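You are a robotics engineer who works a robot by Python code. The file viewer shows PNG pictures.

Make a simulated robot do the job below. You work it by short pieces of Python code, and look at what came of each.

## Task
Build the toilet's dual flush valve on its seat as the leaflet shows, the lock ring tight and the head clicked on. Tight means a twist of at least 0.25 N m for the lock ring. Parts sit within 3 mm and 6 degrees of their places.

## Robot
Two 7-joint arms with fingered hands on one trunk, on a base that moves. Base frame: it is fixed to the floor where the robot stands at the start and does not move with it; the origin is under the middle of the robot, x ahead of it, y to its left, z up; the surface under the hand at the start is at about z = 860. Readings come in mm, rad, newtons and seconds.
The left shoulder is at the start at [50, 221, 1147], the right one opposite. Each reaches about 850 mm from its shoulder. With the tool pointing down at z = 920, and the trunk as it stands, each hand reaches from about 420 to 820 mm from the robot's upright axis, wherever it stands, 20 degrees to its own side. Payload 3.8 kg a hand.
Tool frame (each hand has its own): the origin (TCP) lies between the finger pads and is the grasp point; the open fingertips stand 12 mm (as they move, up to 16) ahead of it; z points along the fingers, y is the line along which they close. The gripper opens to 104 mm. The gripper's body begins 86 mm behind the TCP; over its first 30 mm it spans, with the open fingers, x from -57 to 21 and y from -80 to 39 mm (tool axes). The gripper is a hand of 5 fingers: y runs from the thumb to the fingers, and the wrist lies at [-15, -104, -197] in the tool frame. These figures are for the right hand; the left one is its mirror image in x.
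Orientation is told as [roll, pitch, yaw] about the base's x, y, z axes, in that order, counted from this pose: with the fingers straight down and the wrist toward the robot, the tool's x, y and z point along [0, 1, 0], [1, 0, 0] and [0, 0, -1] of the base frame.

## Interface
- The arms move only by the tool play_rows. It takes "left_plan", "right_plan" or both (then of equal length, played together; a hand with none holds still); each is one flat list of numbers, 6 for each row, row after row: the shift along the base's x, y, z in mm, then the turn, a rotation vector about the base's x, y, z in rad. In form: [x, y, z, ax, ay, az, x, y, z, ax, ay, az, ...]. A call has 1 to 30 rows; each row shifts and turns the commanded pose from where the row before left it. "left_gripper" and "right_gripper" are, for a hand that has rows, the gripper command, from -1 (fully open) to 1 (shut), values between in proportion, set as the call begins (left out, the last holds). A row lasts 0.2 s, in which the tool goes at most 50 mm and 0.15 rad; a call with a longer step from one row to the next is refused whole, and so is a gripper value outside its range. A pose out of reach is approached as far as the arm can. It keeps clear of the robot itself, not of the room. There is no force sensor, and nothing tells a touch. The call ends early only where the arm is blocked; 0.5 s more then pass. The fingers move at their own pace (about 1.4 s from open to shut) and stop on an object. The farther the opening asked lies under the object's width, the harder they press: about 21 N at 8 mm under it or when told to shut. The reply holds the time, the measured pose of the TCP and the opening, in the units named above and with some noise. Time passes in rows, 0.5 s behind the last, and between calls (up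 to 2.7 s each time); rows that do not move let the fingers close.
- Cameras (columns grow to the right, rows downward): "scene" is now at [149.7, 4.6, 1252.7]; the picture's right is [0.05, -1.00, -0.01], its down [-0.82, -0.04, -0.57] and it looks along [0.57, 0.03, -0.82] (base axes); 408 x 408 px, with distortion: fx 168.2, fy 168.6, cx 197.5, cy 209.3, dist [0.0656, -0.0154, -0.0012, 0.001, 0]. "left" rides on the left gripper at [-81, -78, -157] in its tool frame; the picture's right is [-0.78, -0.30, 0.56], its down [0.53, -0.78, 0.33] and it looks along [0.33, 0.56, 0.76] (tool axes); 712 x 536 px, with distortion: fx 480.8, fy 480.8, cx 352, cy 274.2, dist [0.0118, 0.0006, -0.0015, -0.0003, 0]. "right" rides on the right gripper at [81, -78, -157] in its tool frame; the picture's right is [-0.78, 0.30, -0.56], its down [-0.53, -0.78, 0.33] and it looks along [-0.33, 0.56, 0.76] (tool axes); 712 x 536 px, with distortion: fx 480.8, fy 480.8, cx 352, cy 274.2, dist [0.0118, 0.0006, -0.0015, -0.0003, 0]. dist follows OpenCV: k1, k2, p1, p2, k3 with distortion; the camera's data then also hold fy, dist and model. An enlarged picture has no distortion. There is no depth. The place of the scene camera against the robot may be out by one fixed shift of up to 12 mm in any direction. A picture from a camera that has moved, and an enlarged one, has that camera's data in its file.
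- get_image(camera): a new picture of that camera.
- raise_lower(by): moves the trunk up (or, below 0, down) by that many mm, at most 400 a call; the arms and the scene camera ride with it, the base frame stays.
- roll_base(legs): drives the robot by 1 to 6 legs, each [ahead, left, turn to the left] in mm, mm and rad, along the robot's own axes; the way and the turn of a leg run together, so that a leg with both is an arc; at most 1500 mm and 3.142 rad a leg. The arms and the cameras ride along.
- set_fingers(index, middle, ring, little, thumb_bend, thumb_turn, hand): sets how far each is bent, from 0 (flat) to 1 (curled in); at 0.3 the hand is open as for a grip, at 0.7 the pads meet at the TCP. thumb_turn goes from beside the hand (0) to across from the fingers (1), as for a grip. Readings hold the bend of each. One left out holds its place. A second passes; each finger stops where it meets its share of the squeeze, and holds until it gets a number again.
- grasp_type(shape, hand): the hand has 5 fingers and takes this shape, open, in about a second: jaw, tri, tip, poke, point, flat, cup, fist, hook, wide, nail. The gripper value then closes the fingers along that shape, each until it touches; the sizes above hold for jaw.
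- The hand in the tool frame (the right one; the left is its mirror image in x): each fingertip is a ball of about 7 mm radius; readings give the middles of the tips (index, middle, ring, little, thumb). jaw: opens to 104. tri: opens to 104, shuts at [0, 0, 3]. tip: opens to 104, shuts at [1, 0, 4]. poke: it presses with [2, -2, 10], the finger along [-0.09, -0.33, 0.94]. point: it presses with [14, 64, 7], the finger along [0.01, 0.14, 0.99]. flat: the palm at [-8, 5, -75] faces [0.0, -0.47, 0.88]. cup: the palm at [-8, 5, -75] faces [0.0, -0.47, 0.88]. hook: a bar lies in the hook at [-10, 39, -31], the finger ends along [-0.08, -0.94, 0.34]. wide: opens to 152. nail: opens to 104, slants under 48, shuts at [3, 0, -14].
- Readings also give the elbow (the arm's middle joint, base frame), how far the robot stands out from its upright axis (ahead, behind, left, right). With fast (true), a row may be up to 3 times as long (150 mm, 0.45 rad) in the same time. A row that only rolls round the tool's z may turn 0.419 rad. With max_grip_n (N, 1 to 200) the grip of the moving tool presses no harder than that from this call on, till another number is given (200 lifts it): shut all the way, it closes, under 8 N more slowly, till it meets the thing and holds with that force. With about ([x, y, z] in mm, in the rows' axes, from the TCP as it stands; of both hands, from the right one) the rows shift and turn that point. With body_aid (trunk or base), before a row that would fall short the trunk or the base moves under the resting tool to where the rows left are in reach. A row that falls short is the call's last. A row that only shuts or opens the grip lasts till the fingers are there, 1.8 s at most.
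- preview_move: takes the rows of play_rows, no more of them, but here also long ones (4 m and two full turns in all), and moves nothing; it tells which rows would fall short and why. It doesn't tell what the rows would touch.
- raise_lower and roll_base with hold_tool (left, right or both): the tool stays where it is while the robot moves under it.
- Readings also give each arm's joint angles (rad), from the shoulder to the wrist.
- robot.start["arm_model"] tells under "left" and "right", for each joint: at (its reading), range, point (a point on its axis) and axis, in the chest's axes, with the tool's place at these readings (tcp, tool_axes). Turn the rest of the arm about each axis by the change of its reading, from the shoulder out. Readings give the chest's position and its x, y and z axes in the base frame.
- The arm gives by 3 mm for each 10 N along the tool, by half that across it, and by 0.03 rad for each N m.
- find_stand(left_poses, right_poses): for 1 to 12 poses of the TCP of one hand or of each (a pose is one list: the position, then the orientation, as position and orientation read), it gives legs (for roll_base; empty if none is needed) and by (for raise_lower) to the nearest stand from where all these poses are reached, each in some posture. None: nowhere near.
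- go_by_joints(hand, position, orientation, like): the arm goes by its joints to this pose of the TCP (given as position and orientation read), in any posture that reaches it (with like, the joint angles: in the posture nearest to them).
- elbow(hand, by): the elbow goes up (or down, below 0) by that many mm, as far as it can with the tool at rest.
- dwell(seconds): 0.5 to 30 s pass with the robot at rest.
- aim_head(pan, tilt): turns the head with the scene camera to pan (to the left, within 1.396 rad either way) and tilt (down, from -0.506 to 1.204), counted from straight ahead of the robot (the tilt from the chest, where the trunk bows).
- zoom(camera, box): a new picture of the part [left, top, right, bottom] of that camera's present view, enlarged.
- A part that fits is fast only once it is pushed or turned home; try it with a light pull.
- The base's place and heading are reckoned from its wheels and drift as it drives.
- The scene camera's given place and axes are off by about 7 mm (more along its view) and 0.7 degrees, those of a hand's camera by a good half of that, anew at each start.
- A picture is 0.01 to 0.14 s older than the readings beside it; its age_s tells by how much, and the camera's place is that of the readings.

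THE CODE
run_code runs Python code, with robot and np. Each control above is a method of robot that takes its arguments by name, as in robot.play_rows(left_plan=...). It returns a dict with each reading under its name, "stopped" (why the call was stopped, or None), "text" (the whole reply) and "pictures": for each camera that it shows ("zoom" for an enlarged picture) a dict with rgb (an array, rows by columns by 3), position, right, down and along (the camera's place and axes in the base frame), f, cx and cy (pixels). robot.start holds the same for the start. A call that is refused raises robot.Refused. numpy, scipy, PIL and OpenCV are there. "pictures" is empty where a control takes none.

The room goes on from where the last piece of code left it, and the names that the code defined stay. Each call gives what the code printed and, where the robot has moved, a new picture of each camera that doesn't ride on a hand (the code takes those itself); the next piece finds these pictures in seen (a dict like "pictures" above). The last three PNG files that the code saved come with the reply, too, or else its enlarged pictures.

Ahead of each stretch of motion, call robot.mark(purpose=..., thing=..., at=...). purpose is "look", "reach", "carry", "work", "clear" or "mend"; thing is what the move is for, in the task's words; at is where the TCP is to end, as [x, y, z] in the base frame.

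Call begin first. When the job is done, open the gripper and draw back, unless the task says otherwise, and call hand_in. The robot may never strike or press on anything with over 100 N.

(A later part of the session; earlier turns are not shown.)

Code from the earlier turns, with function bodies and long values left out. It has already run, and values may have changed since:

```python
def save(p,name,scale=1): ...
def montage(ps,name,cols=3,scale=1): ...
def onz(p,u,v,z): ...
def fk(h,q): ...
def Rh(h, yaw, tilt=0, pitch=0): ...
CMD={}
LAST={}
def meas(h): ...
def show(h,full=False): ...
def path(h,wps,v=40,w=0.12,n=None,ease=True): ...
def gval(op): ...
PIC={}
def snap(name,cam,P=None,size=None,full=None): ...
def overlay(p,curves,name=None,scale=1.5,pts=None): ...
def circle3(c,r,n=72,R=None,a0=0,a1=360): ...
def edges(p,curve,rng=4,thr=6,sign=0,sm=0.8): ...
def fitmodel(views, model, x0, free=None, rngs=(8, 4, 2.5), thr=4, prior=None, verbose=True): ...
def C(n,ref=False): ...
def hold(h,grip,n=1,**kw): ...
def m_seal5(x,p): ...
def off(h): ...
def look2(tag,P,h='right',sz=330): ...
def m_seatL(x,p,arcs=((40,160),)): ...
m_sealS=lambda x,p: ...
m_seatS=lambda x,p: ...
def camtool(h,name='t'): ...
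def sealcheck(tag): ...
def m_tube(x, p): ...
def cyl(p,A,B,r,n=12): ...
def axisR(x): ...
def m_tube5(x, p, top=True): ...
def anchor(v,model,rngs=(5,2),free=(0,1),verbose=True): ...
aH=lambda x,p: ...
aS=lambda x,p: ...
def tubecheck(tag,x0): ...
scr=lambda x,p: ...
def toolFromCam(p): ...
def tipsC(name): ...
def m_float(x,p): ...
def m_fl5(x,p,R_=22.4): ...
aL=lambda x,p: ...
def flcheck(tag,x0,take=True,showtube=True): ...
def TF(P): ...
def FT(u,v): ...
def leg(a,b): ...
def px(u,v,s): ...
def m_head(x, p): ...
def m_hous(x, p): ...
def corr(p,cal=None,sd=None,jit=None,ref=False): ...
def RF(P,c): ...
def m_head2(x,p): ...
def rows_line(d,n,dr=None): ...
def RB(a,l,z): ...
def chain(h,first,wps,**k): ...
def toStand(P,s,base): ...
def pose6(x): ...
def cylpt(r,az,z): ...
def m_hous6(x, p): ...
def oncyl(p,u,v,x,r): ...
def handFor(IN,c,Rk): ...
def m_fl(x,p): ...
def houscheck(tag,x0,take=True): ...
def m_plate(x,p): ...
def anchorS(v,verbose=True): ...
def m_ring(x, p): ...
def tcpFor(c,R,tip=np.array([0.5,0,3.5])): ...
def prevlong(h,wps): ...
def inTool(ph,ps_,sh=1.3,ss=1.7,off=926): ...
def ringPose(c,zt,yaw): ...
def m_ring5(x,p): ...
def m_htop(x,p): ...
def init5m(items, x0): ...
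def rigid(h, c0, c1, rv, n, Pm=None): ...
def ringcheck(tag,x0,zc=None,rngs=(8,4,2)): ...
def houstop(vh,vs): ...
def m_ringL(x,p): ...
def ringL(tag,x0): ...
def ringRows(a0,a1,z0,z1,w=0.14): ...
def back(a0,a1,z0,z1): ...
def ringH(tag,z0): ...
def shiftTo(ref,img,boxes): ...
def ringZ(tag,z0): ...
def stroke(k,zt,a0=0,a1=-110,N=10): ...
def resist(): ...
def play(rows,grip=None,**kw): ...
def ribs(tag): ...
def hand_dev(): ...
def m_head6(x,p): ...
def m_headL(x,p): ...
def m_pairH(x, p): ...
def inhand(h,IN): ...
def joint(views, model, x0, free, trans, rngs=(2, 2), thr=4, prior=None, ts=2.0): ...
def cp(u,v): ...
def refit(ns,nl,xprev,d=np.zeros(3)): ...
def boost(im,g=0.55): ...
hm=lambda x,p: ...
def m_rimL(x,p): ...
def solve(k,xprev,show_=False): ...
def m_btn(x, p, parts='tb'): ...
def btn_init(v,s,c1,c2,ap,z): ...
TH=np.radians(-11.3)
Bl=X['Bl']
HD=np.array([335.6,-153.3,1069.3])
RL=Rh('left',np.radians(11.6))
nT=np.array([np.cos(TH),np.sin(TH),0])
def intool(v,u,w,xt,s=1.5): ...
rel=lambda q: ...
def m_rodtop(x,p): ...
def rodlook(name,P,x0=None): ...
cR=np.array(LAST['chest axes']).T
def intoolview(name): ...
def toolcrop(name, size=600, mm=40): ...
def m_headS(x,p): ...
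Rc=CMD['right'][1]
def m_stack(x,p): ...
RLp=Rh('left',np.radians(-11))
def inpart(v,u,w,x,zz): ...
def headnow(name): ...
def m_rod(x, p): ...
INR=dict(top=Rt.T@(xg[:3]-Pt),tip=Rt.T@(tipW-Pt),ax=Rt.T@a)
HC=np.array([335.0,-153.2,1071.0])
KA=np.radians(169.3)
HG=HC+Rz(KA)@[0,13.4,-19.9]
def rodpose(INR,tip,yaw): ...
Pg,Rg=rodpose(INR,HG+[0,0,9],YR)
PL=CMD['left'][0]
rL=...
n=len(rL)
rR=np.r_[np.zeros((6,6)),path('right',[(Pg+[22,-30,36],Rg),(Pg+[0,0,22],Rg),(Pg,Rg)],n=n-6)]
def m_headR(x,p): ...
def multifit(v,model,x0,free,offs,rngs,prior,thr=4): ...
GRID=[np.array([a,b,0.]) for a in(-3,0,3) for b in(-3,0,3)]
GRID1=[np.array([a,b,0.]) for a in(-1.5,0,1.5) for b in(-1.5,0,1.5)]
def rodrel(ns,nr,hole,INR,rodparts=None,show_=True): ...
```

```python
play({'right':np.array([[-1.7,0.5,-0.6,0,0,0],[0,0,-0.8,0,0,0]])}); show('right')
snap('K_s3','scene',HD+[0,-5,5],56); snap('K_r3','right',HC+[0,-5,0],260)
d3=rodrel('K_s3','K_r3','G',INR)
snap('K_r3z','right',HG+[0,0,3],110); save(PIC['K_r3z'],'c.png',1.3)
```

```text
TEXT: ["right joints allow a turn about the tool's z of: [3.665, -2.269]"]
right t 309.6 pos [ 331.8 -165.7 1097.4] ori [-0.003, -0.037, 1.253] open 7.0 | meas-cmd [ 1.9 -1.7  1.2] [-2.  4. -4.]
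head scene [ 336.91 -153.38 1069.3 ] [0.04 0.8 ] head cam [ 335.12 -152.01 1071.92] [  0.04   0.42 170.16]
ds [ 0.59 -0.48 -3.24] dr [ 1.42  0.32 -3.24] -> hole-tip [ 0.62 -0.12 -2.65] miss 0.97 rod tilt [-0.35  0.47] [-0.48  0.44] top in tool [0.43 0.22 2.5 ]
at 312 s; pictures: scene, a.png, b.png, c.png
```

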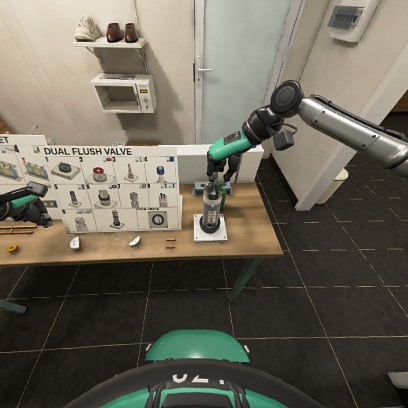

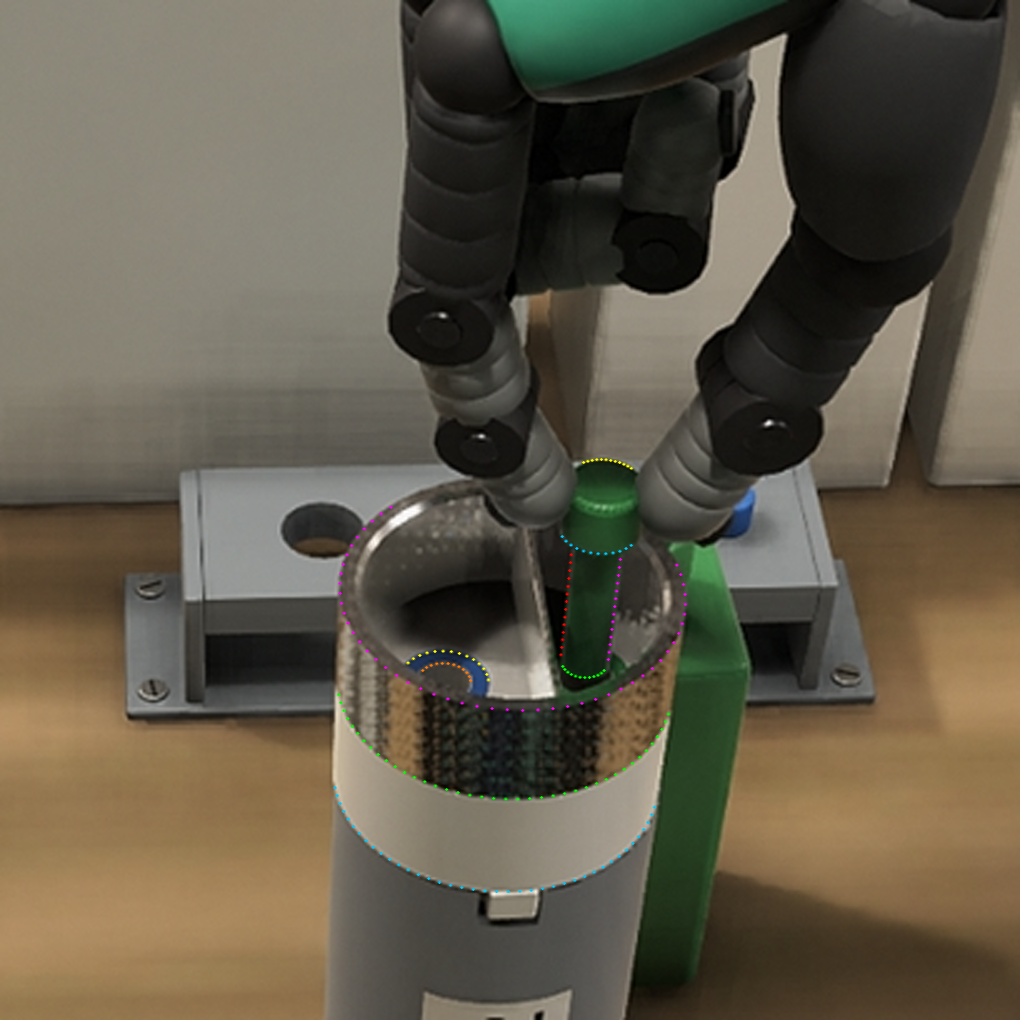

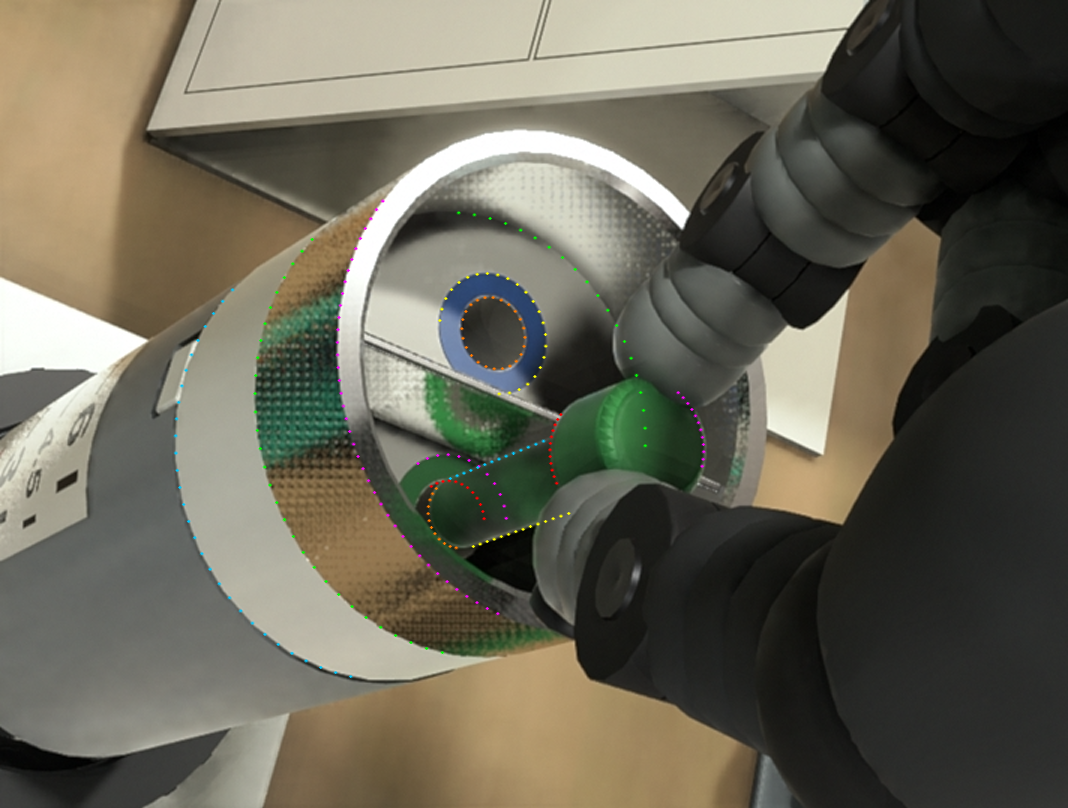

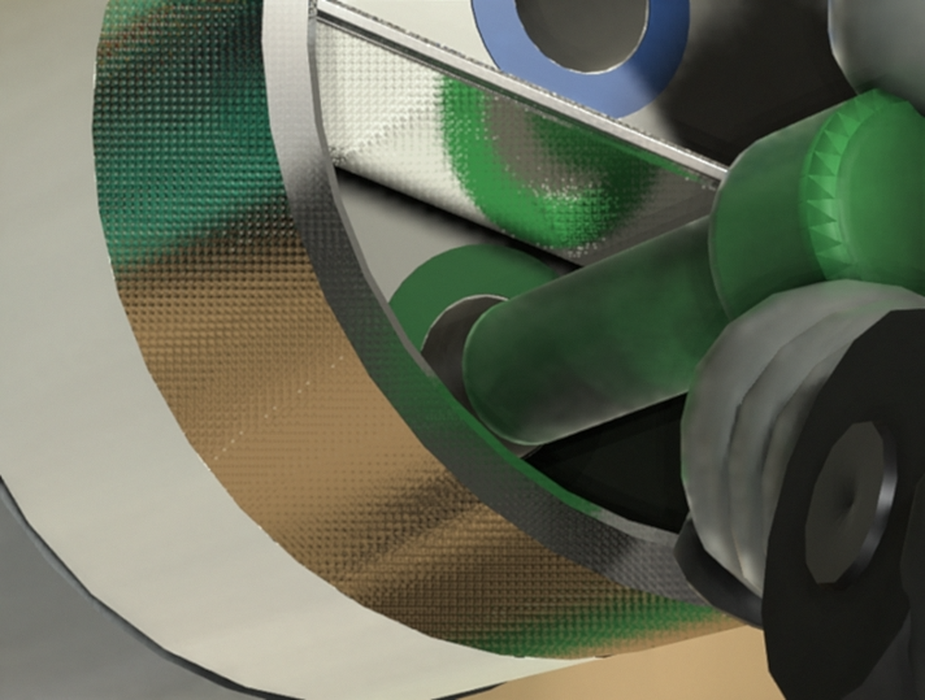

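```python
play({'right':np.array([[0.4,-0.1,-2,0,0,0],[0.1,0,-2,0,0,0],[0,0,-2.5,0,0,0]])}); show('right')
snap('K_s4','scene',HD+[0,-5,5],56); snap('K_r4','right',HC+[0,-5,0],260)
montage([toolcrop('K_r3',mm=60),toolcrop('K_r4',mm=60)],'b.png',2); save(PIC['K_s4'],'a.png',2.5)
```

```text
TEXT: ["right joints allow a turn about the tool's z of: [3.84, -2.269]"]
right t 315.0 pos [ 332.7 -165.1 1091.4] ori [-0.003, -0.037, 1.253] open 7.6 | meas-cmd [ 2.3 -1.   1.7] [-2.  4. -4.]
at 315 s; pictures: scene, b.png, a.png
```

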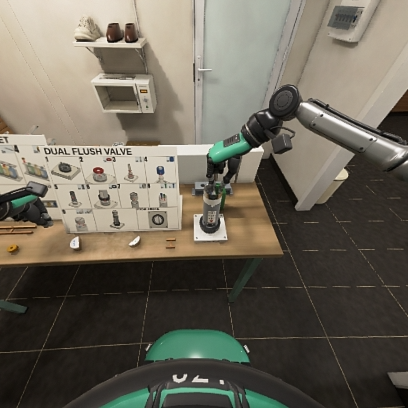

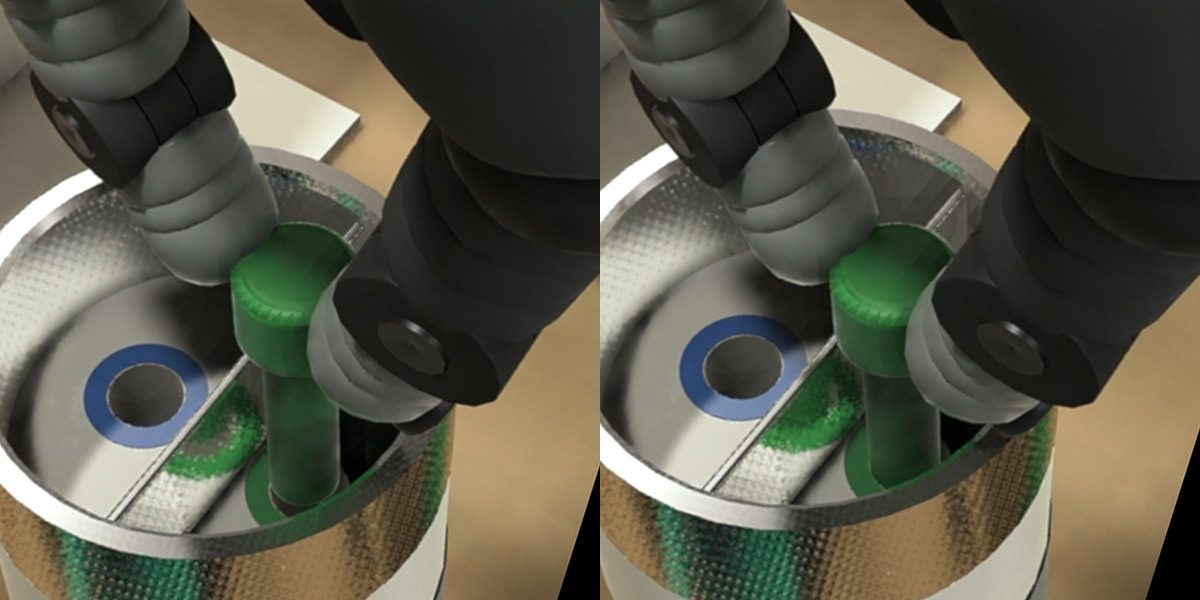

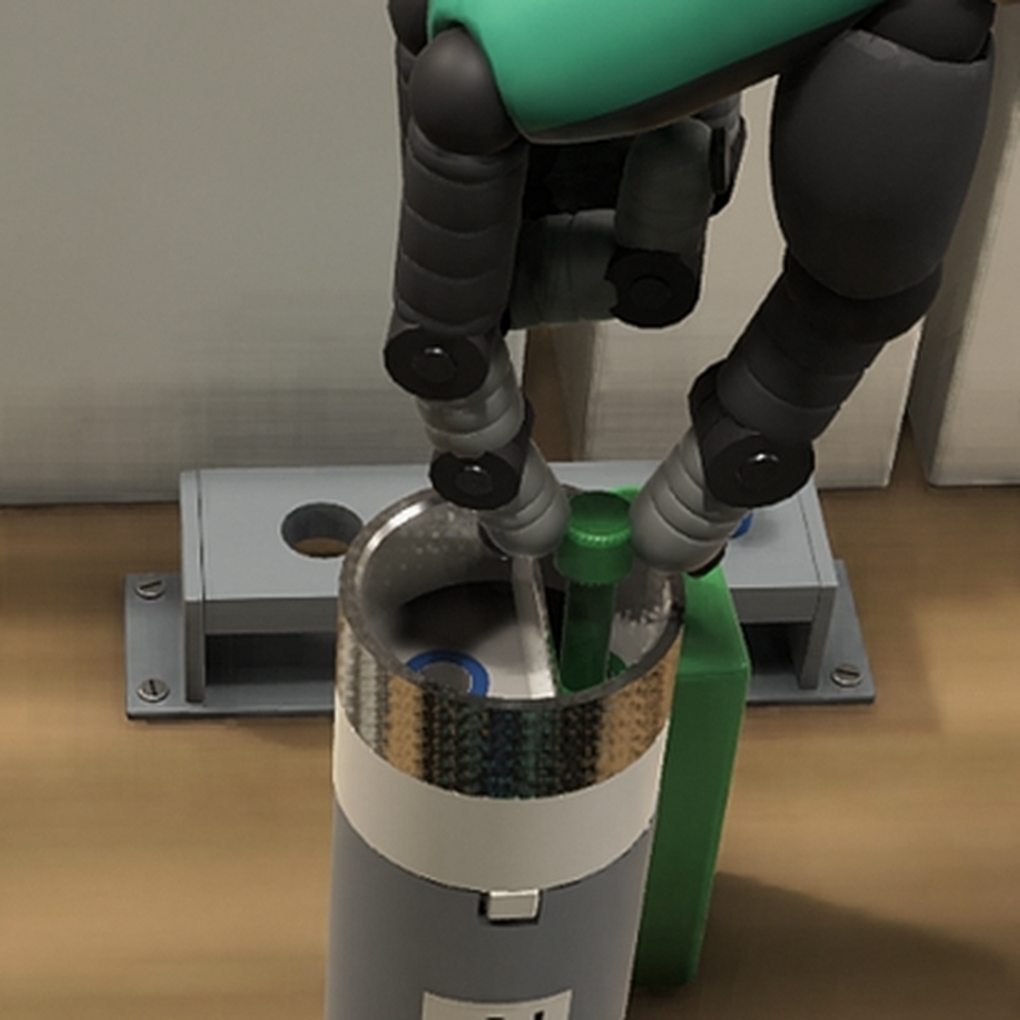

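```python
play({'right':np.array([[0,-0.3,-3.2,0,0,0],[0,-0.2,-3.2,0,0,0]])}); show('right')
robot.mark(purpose='clear',thing='green rod',at=[335.0,-168.0,1110.0])
hold('right',gval(19))
snap('K_s5','scene',HD+[0,-5,5],56); snap('K_r5','right',HC+[0,-5,0],260)
save(PIC['K_s5'],'a.png',2.5); save(PIC['K_r5'],'b.png',1.5)
```

```text
TEXT: ["right joints allow a turn about the tool's z of: [3.491, -2.269]"]
right t 318.2 pos [ 332.4 -166.8 1084.1] ori [-0.003, -0.037, 1.253] open 7.6 | meas-cmd [ 2.  -2.2  0.8] [-2.  4. -4.]
TEXT: ["right joints allow a turn about the tool's z of: [3.491, -2.269]"]
right t 319.8 pos [ 332.3 -166.6 1084. ] ori [-0.003, -0.037, 1.253] open 18.0 | meas-cmd [ 1.9 -2.   0.7] [-2.  4. -4.]
  tips [[-0.4, 16.2, 4.3], [-7.8, -3.8, -51.8], [-25.6, -8.9, -58.3], [-37.9, -7.4, -66.9], [-0.6, -18.3, 2.6]] bend [0.62, 0.96, 0.97, 0.99, 0.63, 1.0] 
  q [1.236, 0.679, -1.164, 1.567, 1.735, -1.215, -0.737] elbow [21.9, -424.4, 1230.1] chest [-149.7, 12.7, 1302.1] [0.9693, -0.2451, -0.0195] base [-124.6, 9.4, -0.247]
at 320 s; pictures: scene, a.png, b.png
```

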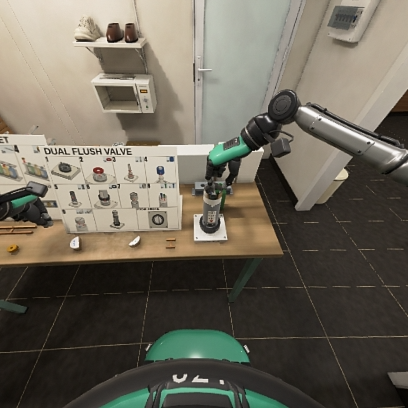

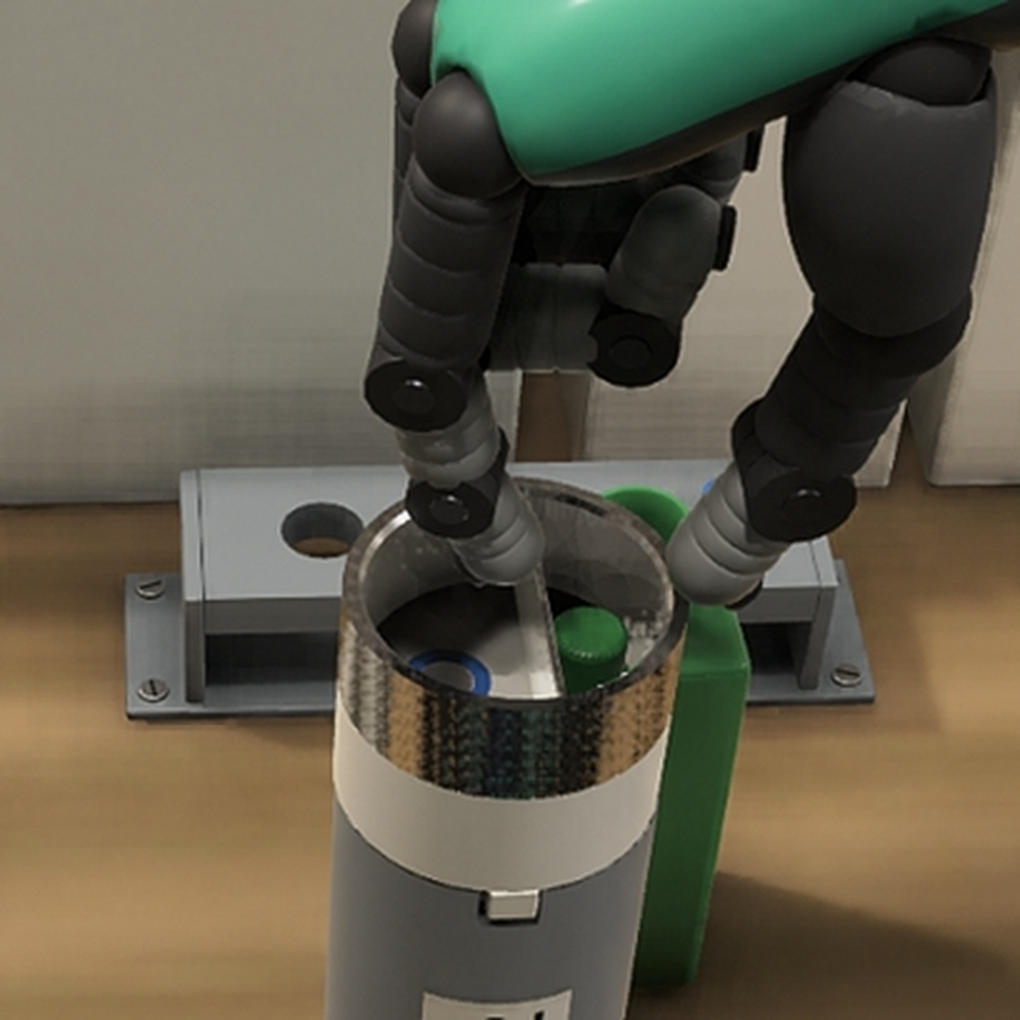

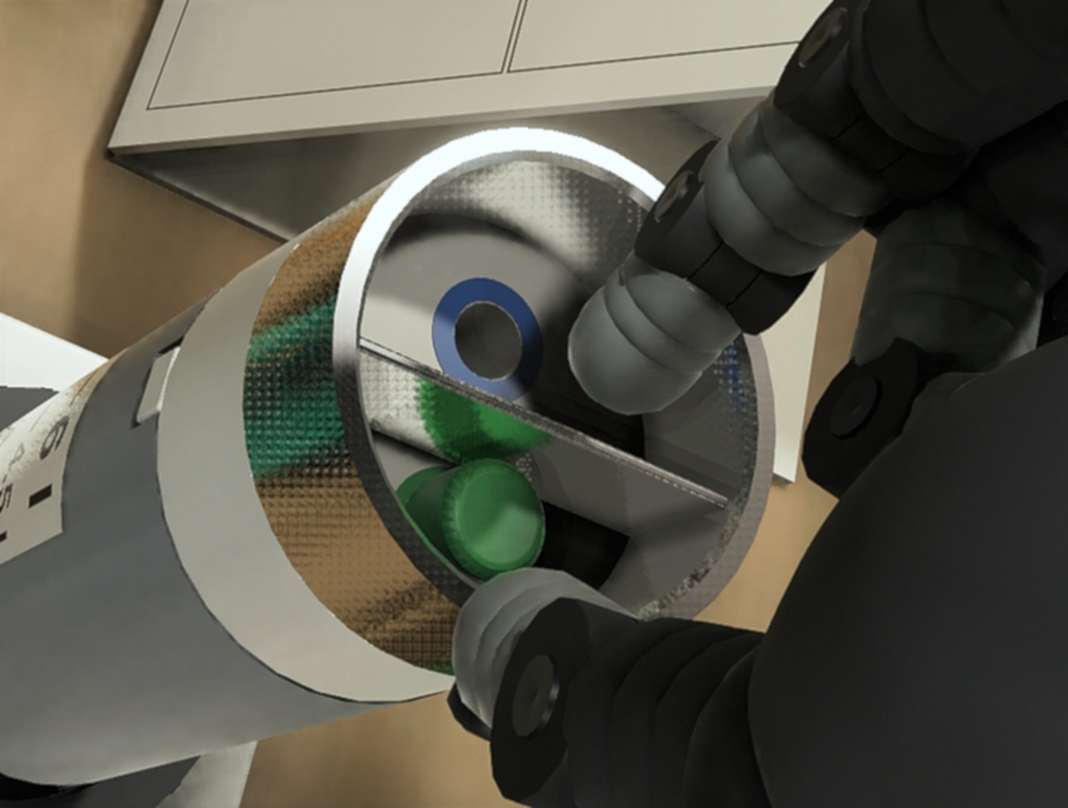

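```python
vr=C('K_r5'); hr=multifit(vr,lambda x,p:m_headR(x,p)[:5]+m_headR(x,p)[7:],np.r_[HC,-0.003,0.012,KA],[0,1,2,3,4,5],GRID,[8,4,2],[5,5,5,.02,.02,.03]); print(hr[:3],np.degrees(hr[3:]))
print('rod top in head frame',[inpart(vr,*px(497,516,1.5),hr,zz).round(1).tolist() for zz in (-9,-10.5,-12)])
robot.mark(purpose='reach',thing='blue rod',at=[521.5,-278.0,912.0])
Pb=np.array([521.3,-277.8,911.5]); P0=CMD['right'][0]
wps=[(P0+[2,-3,22],Rg),(np.array([385,-205,1122.]),Rh('right',np.radians(45))),(np.array([470,-262,1085.]),Rh('right',np.radians(0))),(Pb+[-8,1,85],Rc),(Pb+[0,0,35],Rc),(Pb+[0,0,13],Rc)]
rows=path('right',wps,v=34,w=0.14); print(len(rows))
print(robot.preview_move(right_plan=[float(v) for v in rows.ravel()])['text'])
play({'right':rows}); show('right',True)
v,Pt,Rt=rodlook('L_r1',Bl+[0,0,3])
q=intoolview('L_r1'); img=np.asarray(q['rgb']).astype(float); m=(img[...,2]>img[...,0]+35); ys,xs_=np.nonzero(m); cu,cv_=xs_.mean(),ys.mean()
zt=-(Pt[2]-909.0); x0=np.r_[onz(q,cu,cv_,zt-4.7)+[0,0,4.7],6.5,9.4]
xq=fitmodel([q],m_rodtop,x0,free=[0,1],rngs=[8,4,2]); overlay(q,m_rodtop(xq,q),'a.png',1.3); print(Pt)
```

```text
[ 335.47 -152.91 1072.13] [  0.65   0.27 170.39]
rod top in head frame [[0.3, 13.5, -9.0], [-0.6, 12.9, -10.5], [-1.4, 12.4, -12.0]]
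17
every row is in reach
right fingertips at the last pose, as now bent (base frame): [[538.0, -282.0, 921.0], [516.0, -287.0, 973.0], [510.0, -302.0, 979.0], [507.0, -312.0, 986.0], [505.0, -275.0, 921.0]]
TEXT: ["right joints allow a turn about the tool's z of: [0.349, -0.175]"]
right t 324.3 pos [ 521.5 -279.6  923.3] ori [0.004, -0.01, -0.198] open 18.0 | meas-cmd [ 0.2 -1.8 -1.2] [ 5.  2. -1.]
  tips [[-0.4, 16.2, 4.3], [-9.0, -4.2, -47.8], [-24.6, -6.7, -55.3], [-36.1, -7.8, -61.7], [-0.6, -18.3, 2.6]] bend [0.62, 0.93, 0.95, 0.96, 0.63, 1.0] 
  q [1.229, 0.169, -1.386, 0.576, 0.953, -0.737, 0.532] elbow [100.7, -300.0, 1202.6] chest [-149.6, 12.8, 1301.9] [0.9693, -0.2451, -0.0196] base [-124.7, 9.4, -0.247]
fit [ -0.28   2.34 -15.22   6.5    9.4 ] n 49 med 0.39
[ 522.06 -280.28  924.22]
at 325 s; pictures: scene, a.png
```

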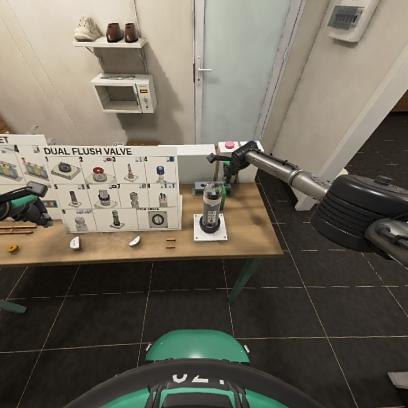

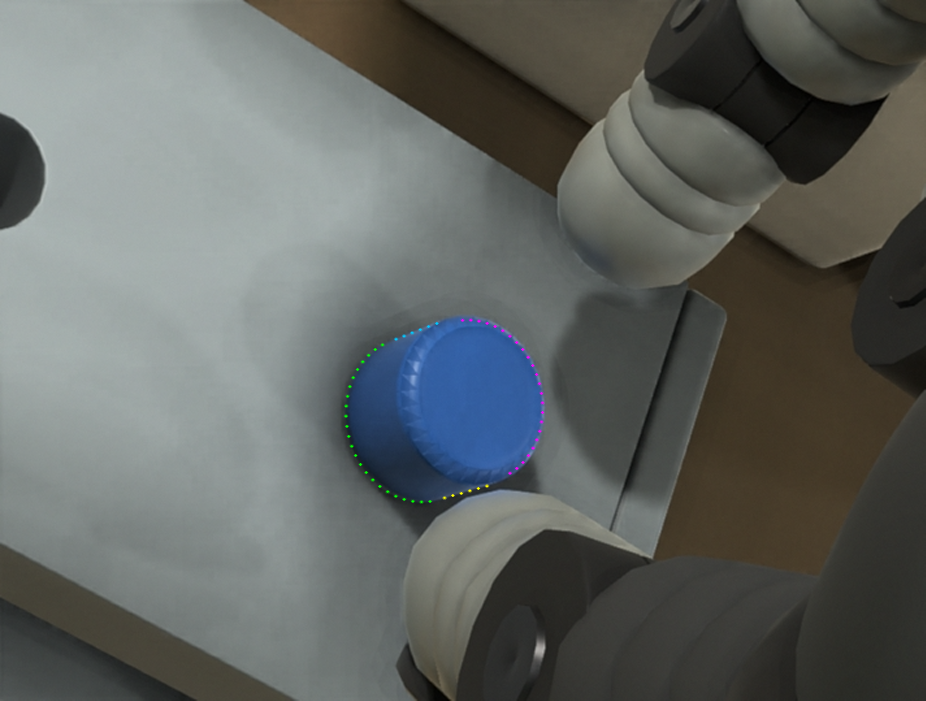

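```python
def fkW(h,q=None):
    q=np.array(LAST[h+'_joint angles'] if q is None else q); return cR@fk(h,q)[0]+[-149.7,13.9,1302.7]
print('green grip',fkW('right',[1.239,0.021,-1.456,0.417,0.991,-0.695,0.552]),'now',fkW('right'))
d=Rt@np.array([2.0,-0.5,0]); d[2]=0
play({'right':np.array([[d[0]*0.7,d[1]*0.7,-5,0,0,0],[d[0]*0.3,d[1]*0.3,-4.5,0,0,0],[0,0,-2.7,0,0,0]])}); show('right',True); print('now',fkW('right'))
v,Pt,Rt=rodlook('L_r2',Bl+[0,0,0])
q=intoolview('L_r2'); x0=np.r_[0,0.3,-3,6.5,9.4]
xq=fitmodel([q],m_rodtop,x0,free=[0,1],rngs=[20,8,4,2]); overlay(q,m_rodtop(xq,q),'a.png',1.3); print(Pt)
```

```text
green grip [ 529.43 -238.56  911.99] now [ 522.33 -280.23  923.84]
TEXT: ["right joints allow a turn about the tool's z of: [0.349, -0.175]"]
right t 327.4 pos [ 524.1 -277.8  913.2] ori [0.004, -0.01, -0.198] open 18.0 | meas-cmd [ 2.9 -2.1  0.9] [ 5.  2. -1.]
  tips [[-0.4, 16.2, 4.3], [-9.0, -4.2, -47.8], [-24.6, -6.7, -55.3], [-36.1, -7.8, -61.7], [-0.6, -18.3, 2.6]] bend [0.62, 0.93, 0.95, 0.96, 0.63, 1.0] 
  q [1.216, 0.126, -1.379, 0.503, 0.96, -0.705, 0.501] elbow [97.5, -286.1, 1206.9] chest [-149.6, 12.7, 1301.9] [0.9693, -0.2451, -0.0196] base [-124.6, 9.4, -0.247]
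now [ 523.1  -276.9   912.32]
fit [-0.92  0.3  -3.    6.5   9.4 ] n 49 med 0.4
[ 523.46 -277.75  914.04]
at 328 s; pictures: scene, a.png
```

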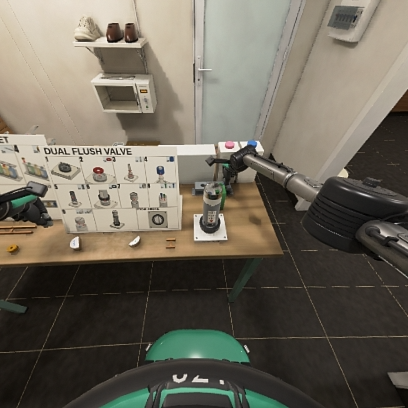

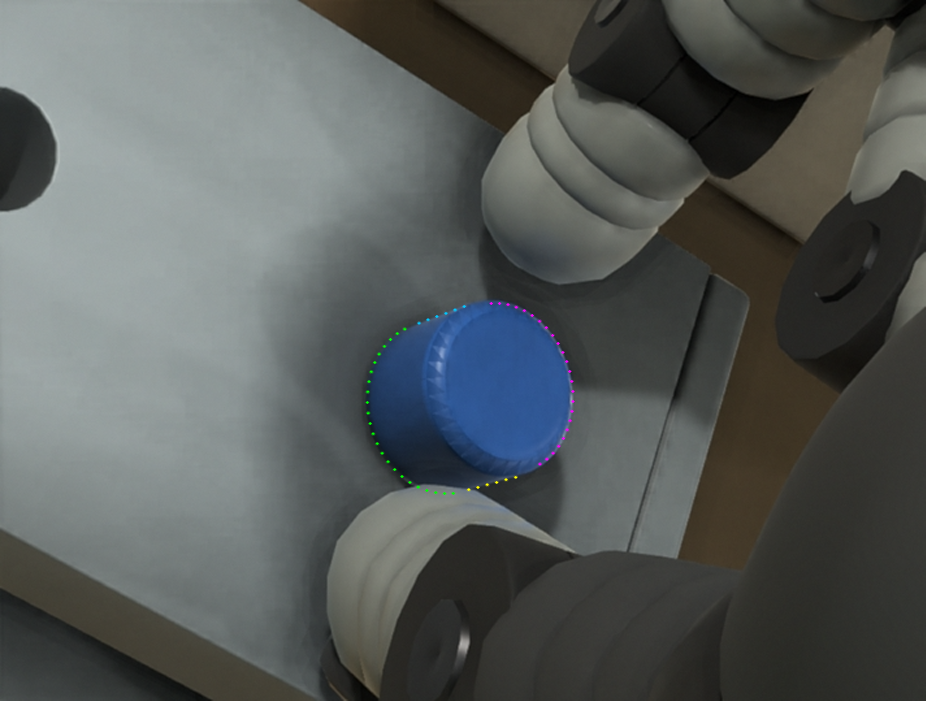

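```python
s=-0.4*nT
play({'right':np.array([[s[0],s[1],-0.4,0,0,0],[s[0],s[1],-0.3,0,0,0],[0,0,0,0,0,0],[0,0,0,0,0,0]])},{'right':1.0},max_grip_n=5); show('right',True)
v,Pt,Rt=rodlook('L_r3',Bl+[0,0,0])
if 6<LAST['right_opening']<12:
    robot.mark(purpose='carry',thing='blue rod',at=[336.9,-143.4,1085.0])
    play({'right':np.array([[0,0,4,0,0,0],[0,0,8,0,0,0]])}); show('right',True)
    v,Pt,Rt=rodlook('L_r4',meas('right')[0]+[0,0,-8])
    montage([toolcrop('L_r3'),toolcrop('L_r4'),toolcrop('I_r_rod9')],'a.png',3)
else: save(v,'a.png',1.3)
```

```text
TEXT: ["right joints allow a turn about the tool's z of: [0.349, -0.175]"]
right t 331.3 pos [ 521.8 -276.2  912.3] ori [0.004, -0.01, -0.198] open 9.5 | meas-cmd [ 1.4 -0.7  0.7] [ 5.  2. -1.]
  tips [[0.8, 12.1, 4.0], [-8.7, -3.7, -54.5], [-24.4, -7.2, -62.3], [-36.1, -7.1, -67.4], [0.1, -12.2, 2.3]] bend [0.66, 0.98, 1.0, 1.0, 0.67, 1.0] 
  q [1.213, 0.138, -1.382, 0.527, 0.949, -0.71, 0.518] elbow [96.7, -289.6, 1197.2] chest [-149.7, 12.8, 1301.9] [0.9693, -0.2451, -0.0196] base [-124.6, 9.4, -0.247]
TEXT: ["right joints allow a turn about the tool's z of: [0.524, -0.175]"]
right t 332.4 pos [ 521.  -276.7  924.3] ori [0.003, -0.015, -0.196] open 9.5 | meas-cmd [ 0.6 -1.2  0.7] [ 3. -3.  1.]
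  tips [[0.8, 12.1, 4.0], [-8.2, -3.3, -56.7], [-24.8, -4.1, -63.8], [-36.6, -5.7, -68.2], [0.1, -12.2, 2.3]] bend [0.66, 0.99, 1.0, 1.0, 0.67, 1.0] 
  q [1.223, 0.185, -1.386, 0.616, 0.927, -0.747, 0.564] elbow [95.8, -303.8, 1202.1] chest [-149.6, 12.6, 1301.9] [0.9693, -0.2451, -0.0196] base [-124.6, 9.3, -0.247]
at 333 s; pictures: scene, a.png
```

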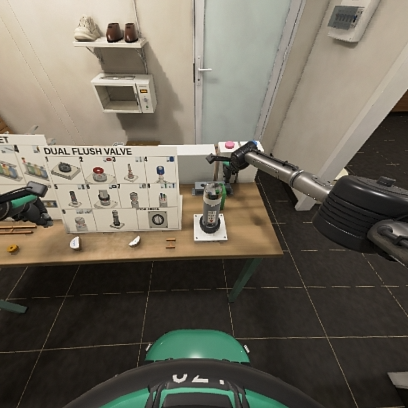

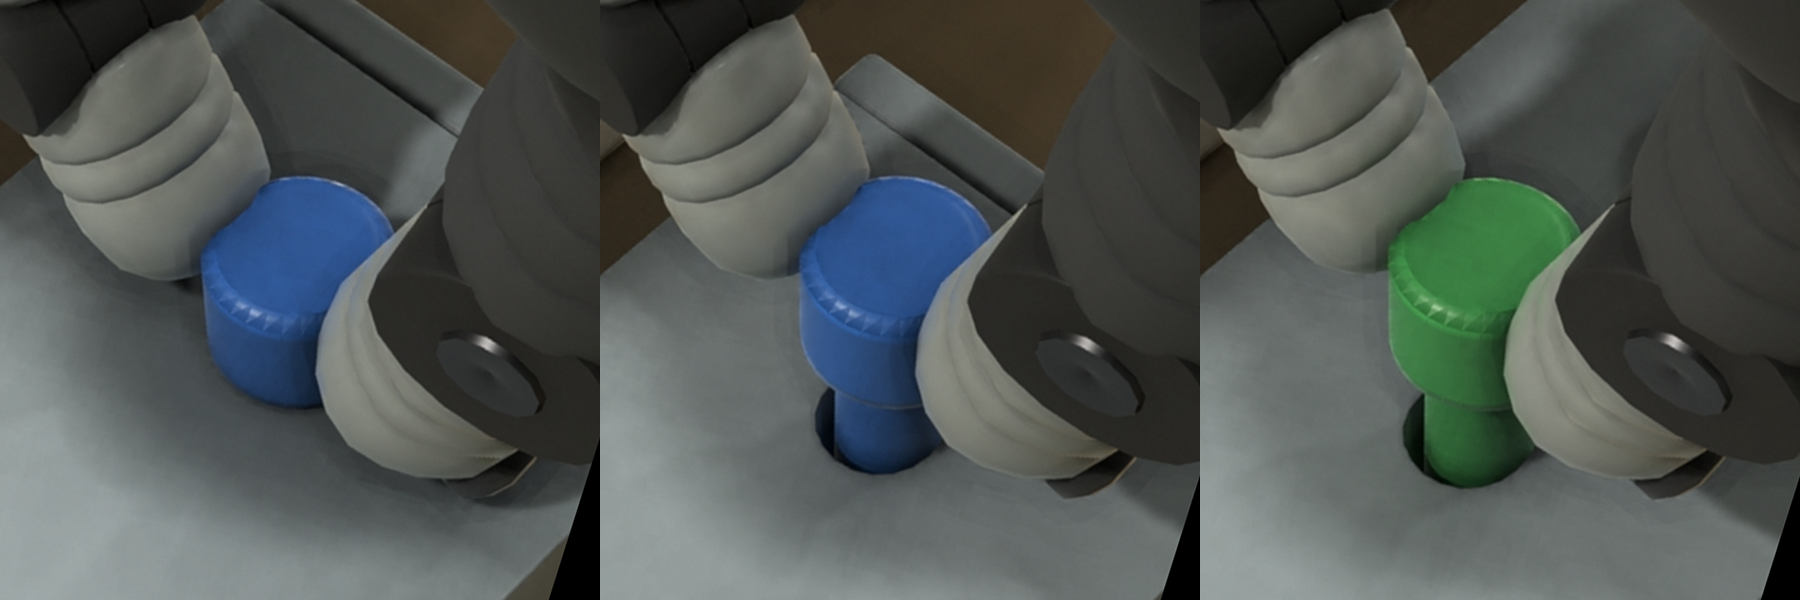

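```python
P0=CMD['right'][0]; Pb2=np.array([334.4,-141.4,1104.0])
wps=[(P0+[0.7,0,15],Rc),(P0+[0.7,0,45],Rc),(np.array([495,-268,1065.]),Rh('right',TH+0.1)),(np.array([415,-210,1140.]),Rh('right',np.radians(38))),(Pb2+[10,-9,32],Rg),(Pb2+[0,0,18],Rg),(Pb2,Rg)]
rows=path('right',wps,v=30,w=0.135); print(len(rows))
txt=robot.preview_move(right_plan=[float(v) for v in rows.ravel()])['text']; print(txt)
assert txt.startswith('every row')
play({'right':rows}); show('right',True)
snap('M_s1','scene',HD+[0,0,5],56); snap('M_r1','right',HC+[0,0,0],260)
save(PIC['M_s1'],'a.png',2.5); save(PIC['M_r1'],'b.png',1.5)
```

```text
19
every row is in reach
right fingertips at the last pose, as now bent (base frame): [[339.0, -130.0, 1101.0], [342.0, -150.0, 1161.0], [357.0, -157.0, 1168.0], [367.0, -161.0, 1173.0], [332.0, -153.0, 1101.0]]
TEXT: ["right joints allow a turn about the tool's z of: [3.665, -2.094]"]
right t 339.0 pos [ 337.3 -141.4 1103.6] ori [-0.005, -0.041, 1.258] open 10.5 | meas-cmd [ 2.9  0.  -0.4] [1. 0. 1.]
  tips [[0.8, 11.0, 3.0], [-8.3, -2.3, -57.3], [-24.8, -4.1, -63.8], [-36.6, -5.7, -68.2], [0.1, -12.2, 2.3]] bend [0.67, 0.99, 1.0, 1.0, 0.66, 1.0] 
  q [1.278, 0.627, -1.164, 1.564, 1.726, -1.227, -0.679] elbow [34.1, -414.4, 1236.4] chest [-149.6, 12.7, 1302.1] [0.9693, -0.2451, -0.0195] base [-124.6, 9.3, -0.247]
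at 339 s; pictures: scene, a.png, b.png
```

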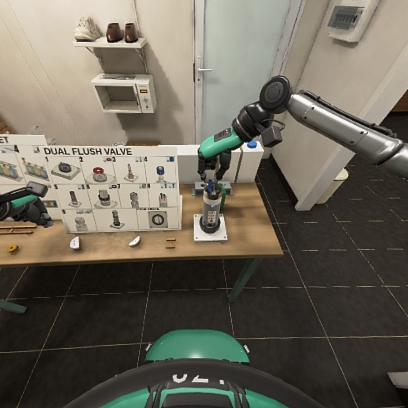

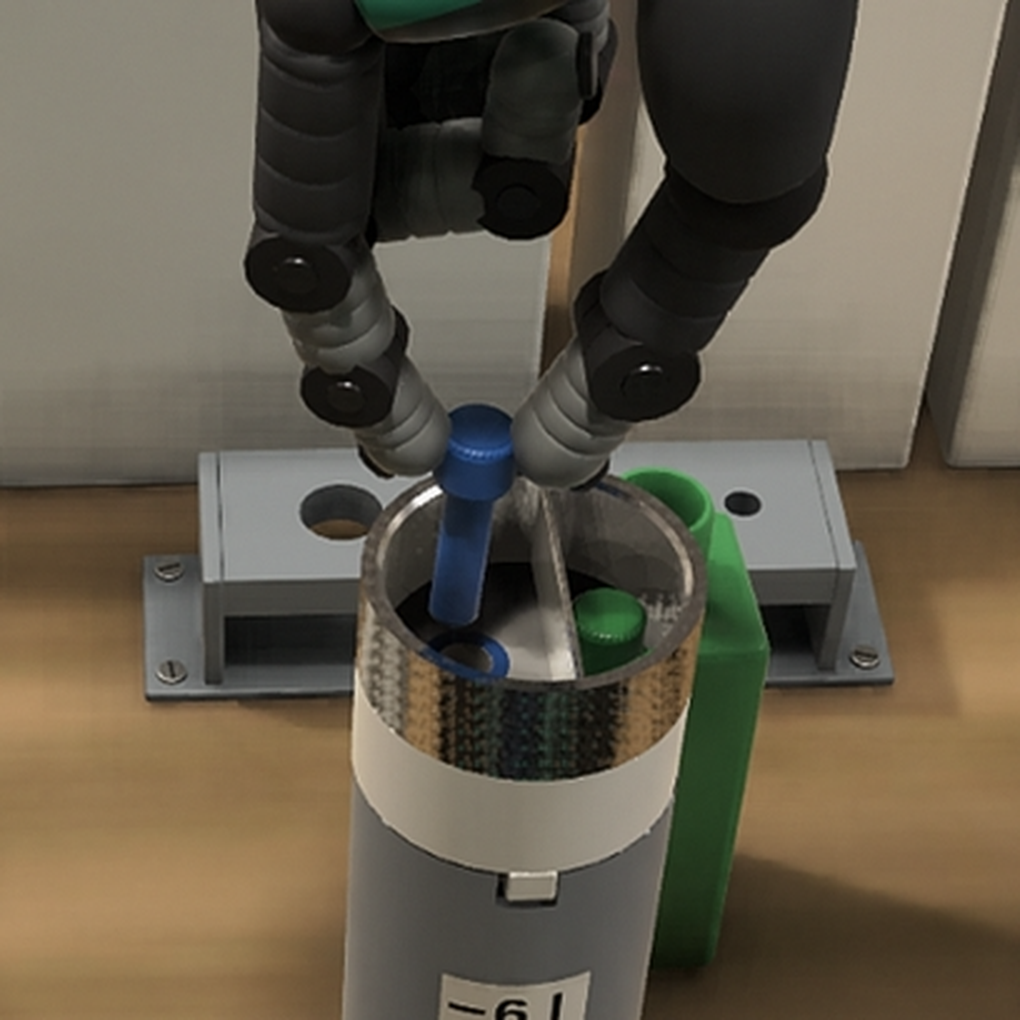

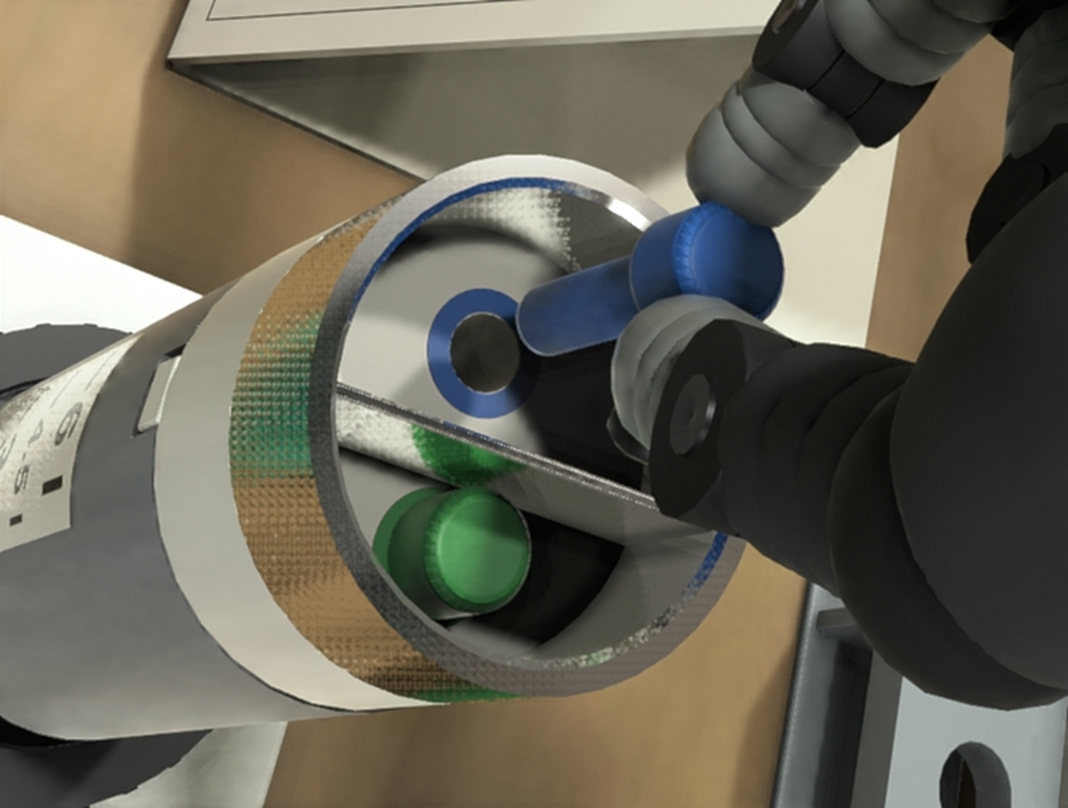

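```python
KA=np.radians(170.2)
def m_headR(x,p):
    c,R=pose6(x); a=R[:,2]; b=-R[:,1]; f=c-a*19.9; o=R.T@(np.array(p['position'])-c); az=np.degrees(np.arctan2(o[1],o[0]))
    if p['cam']=='scene':
        return [circle3(c,28,50,R,a0=-125,a1=125),circle3(c-a*19.85,28,40,R,a0=-85,a1=70),circle3(c-a*41.9,28,40,R,a0=-85,a1=70)]
    return [circle3(c,28,50,R,a0=-95,a1=az+85),circle3(c-a*19.85,28,30,R,a0=az-65,a1=az+55),circle3(c-a*41.9,28,30,R,a0=az-65,a1=az+55),circle3(f+b*10,7.4,24,R,a0=-90,a1=120),circle3(f+b*10,4.4,24,R,a0=-90,a1=120)]
INB=dict(top=np.array([0.3,-0.5,2.5]),ax=INR['ax'])
vr=C('M_r1'); Pt,Rt=toolFromCam(PIC['M_r1']); a=Rt@INB['ax']; rv=np.cross([0,0,1.],a)
xb_=fitmodel([vr],m_rod,np.r_[Pt+Rt@INB['top'],rv[:2],3.93,39.56],free=[0,1,3,4],rngs=[10,5,2],prior=[2,2,2,.05,.05,1,1],thr=4)
INB=dict(top=Rt.T@(xb_[:3]-Pt),ax=Rt.T@axisR(xb_[3:5])[:,2]); print(INB)
d=rodrel('M_s1','M_r1','B',INB)
```

```text
fit [ 336.03 -141.89 1102.14    0.04   -0.02    3.93   39.56] n 58 med 0.41
{'top': array([-0.29,  0.06,  2.53]), 'ax': array([ 0., -0., -1.])}
head scene [ 336.72 -153.88 1069.3 ] [0.64 0.66] head cam [ 337.09 -149.12 1065.42] [ -2.69   2.11 166.33]
ds [  3.96  -3.76 -17.62] dr [  1.8   -0.11 -17.61] -> hole-tip [ -1.35  -1.73 -11.89] miss 0.45 rod tilt [ 2.41 -1.26] [ 2.54 -1.36] top in tool [-0.3   0.06  2.53]
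at 339 s; pictures: a.png, b.png
```

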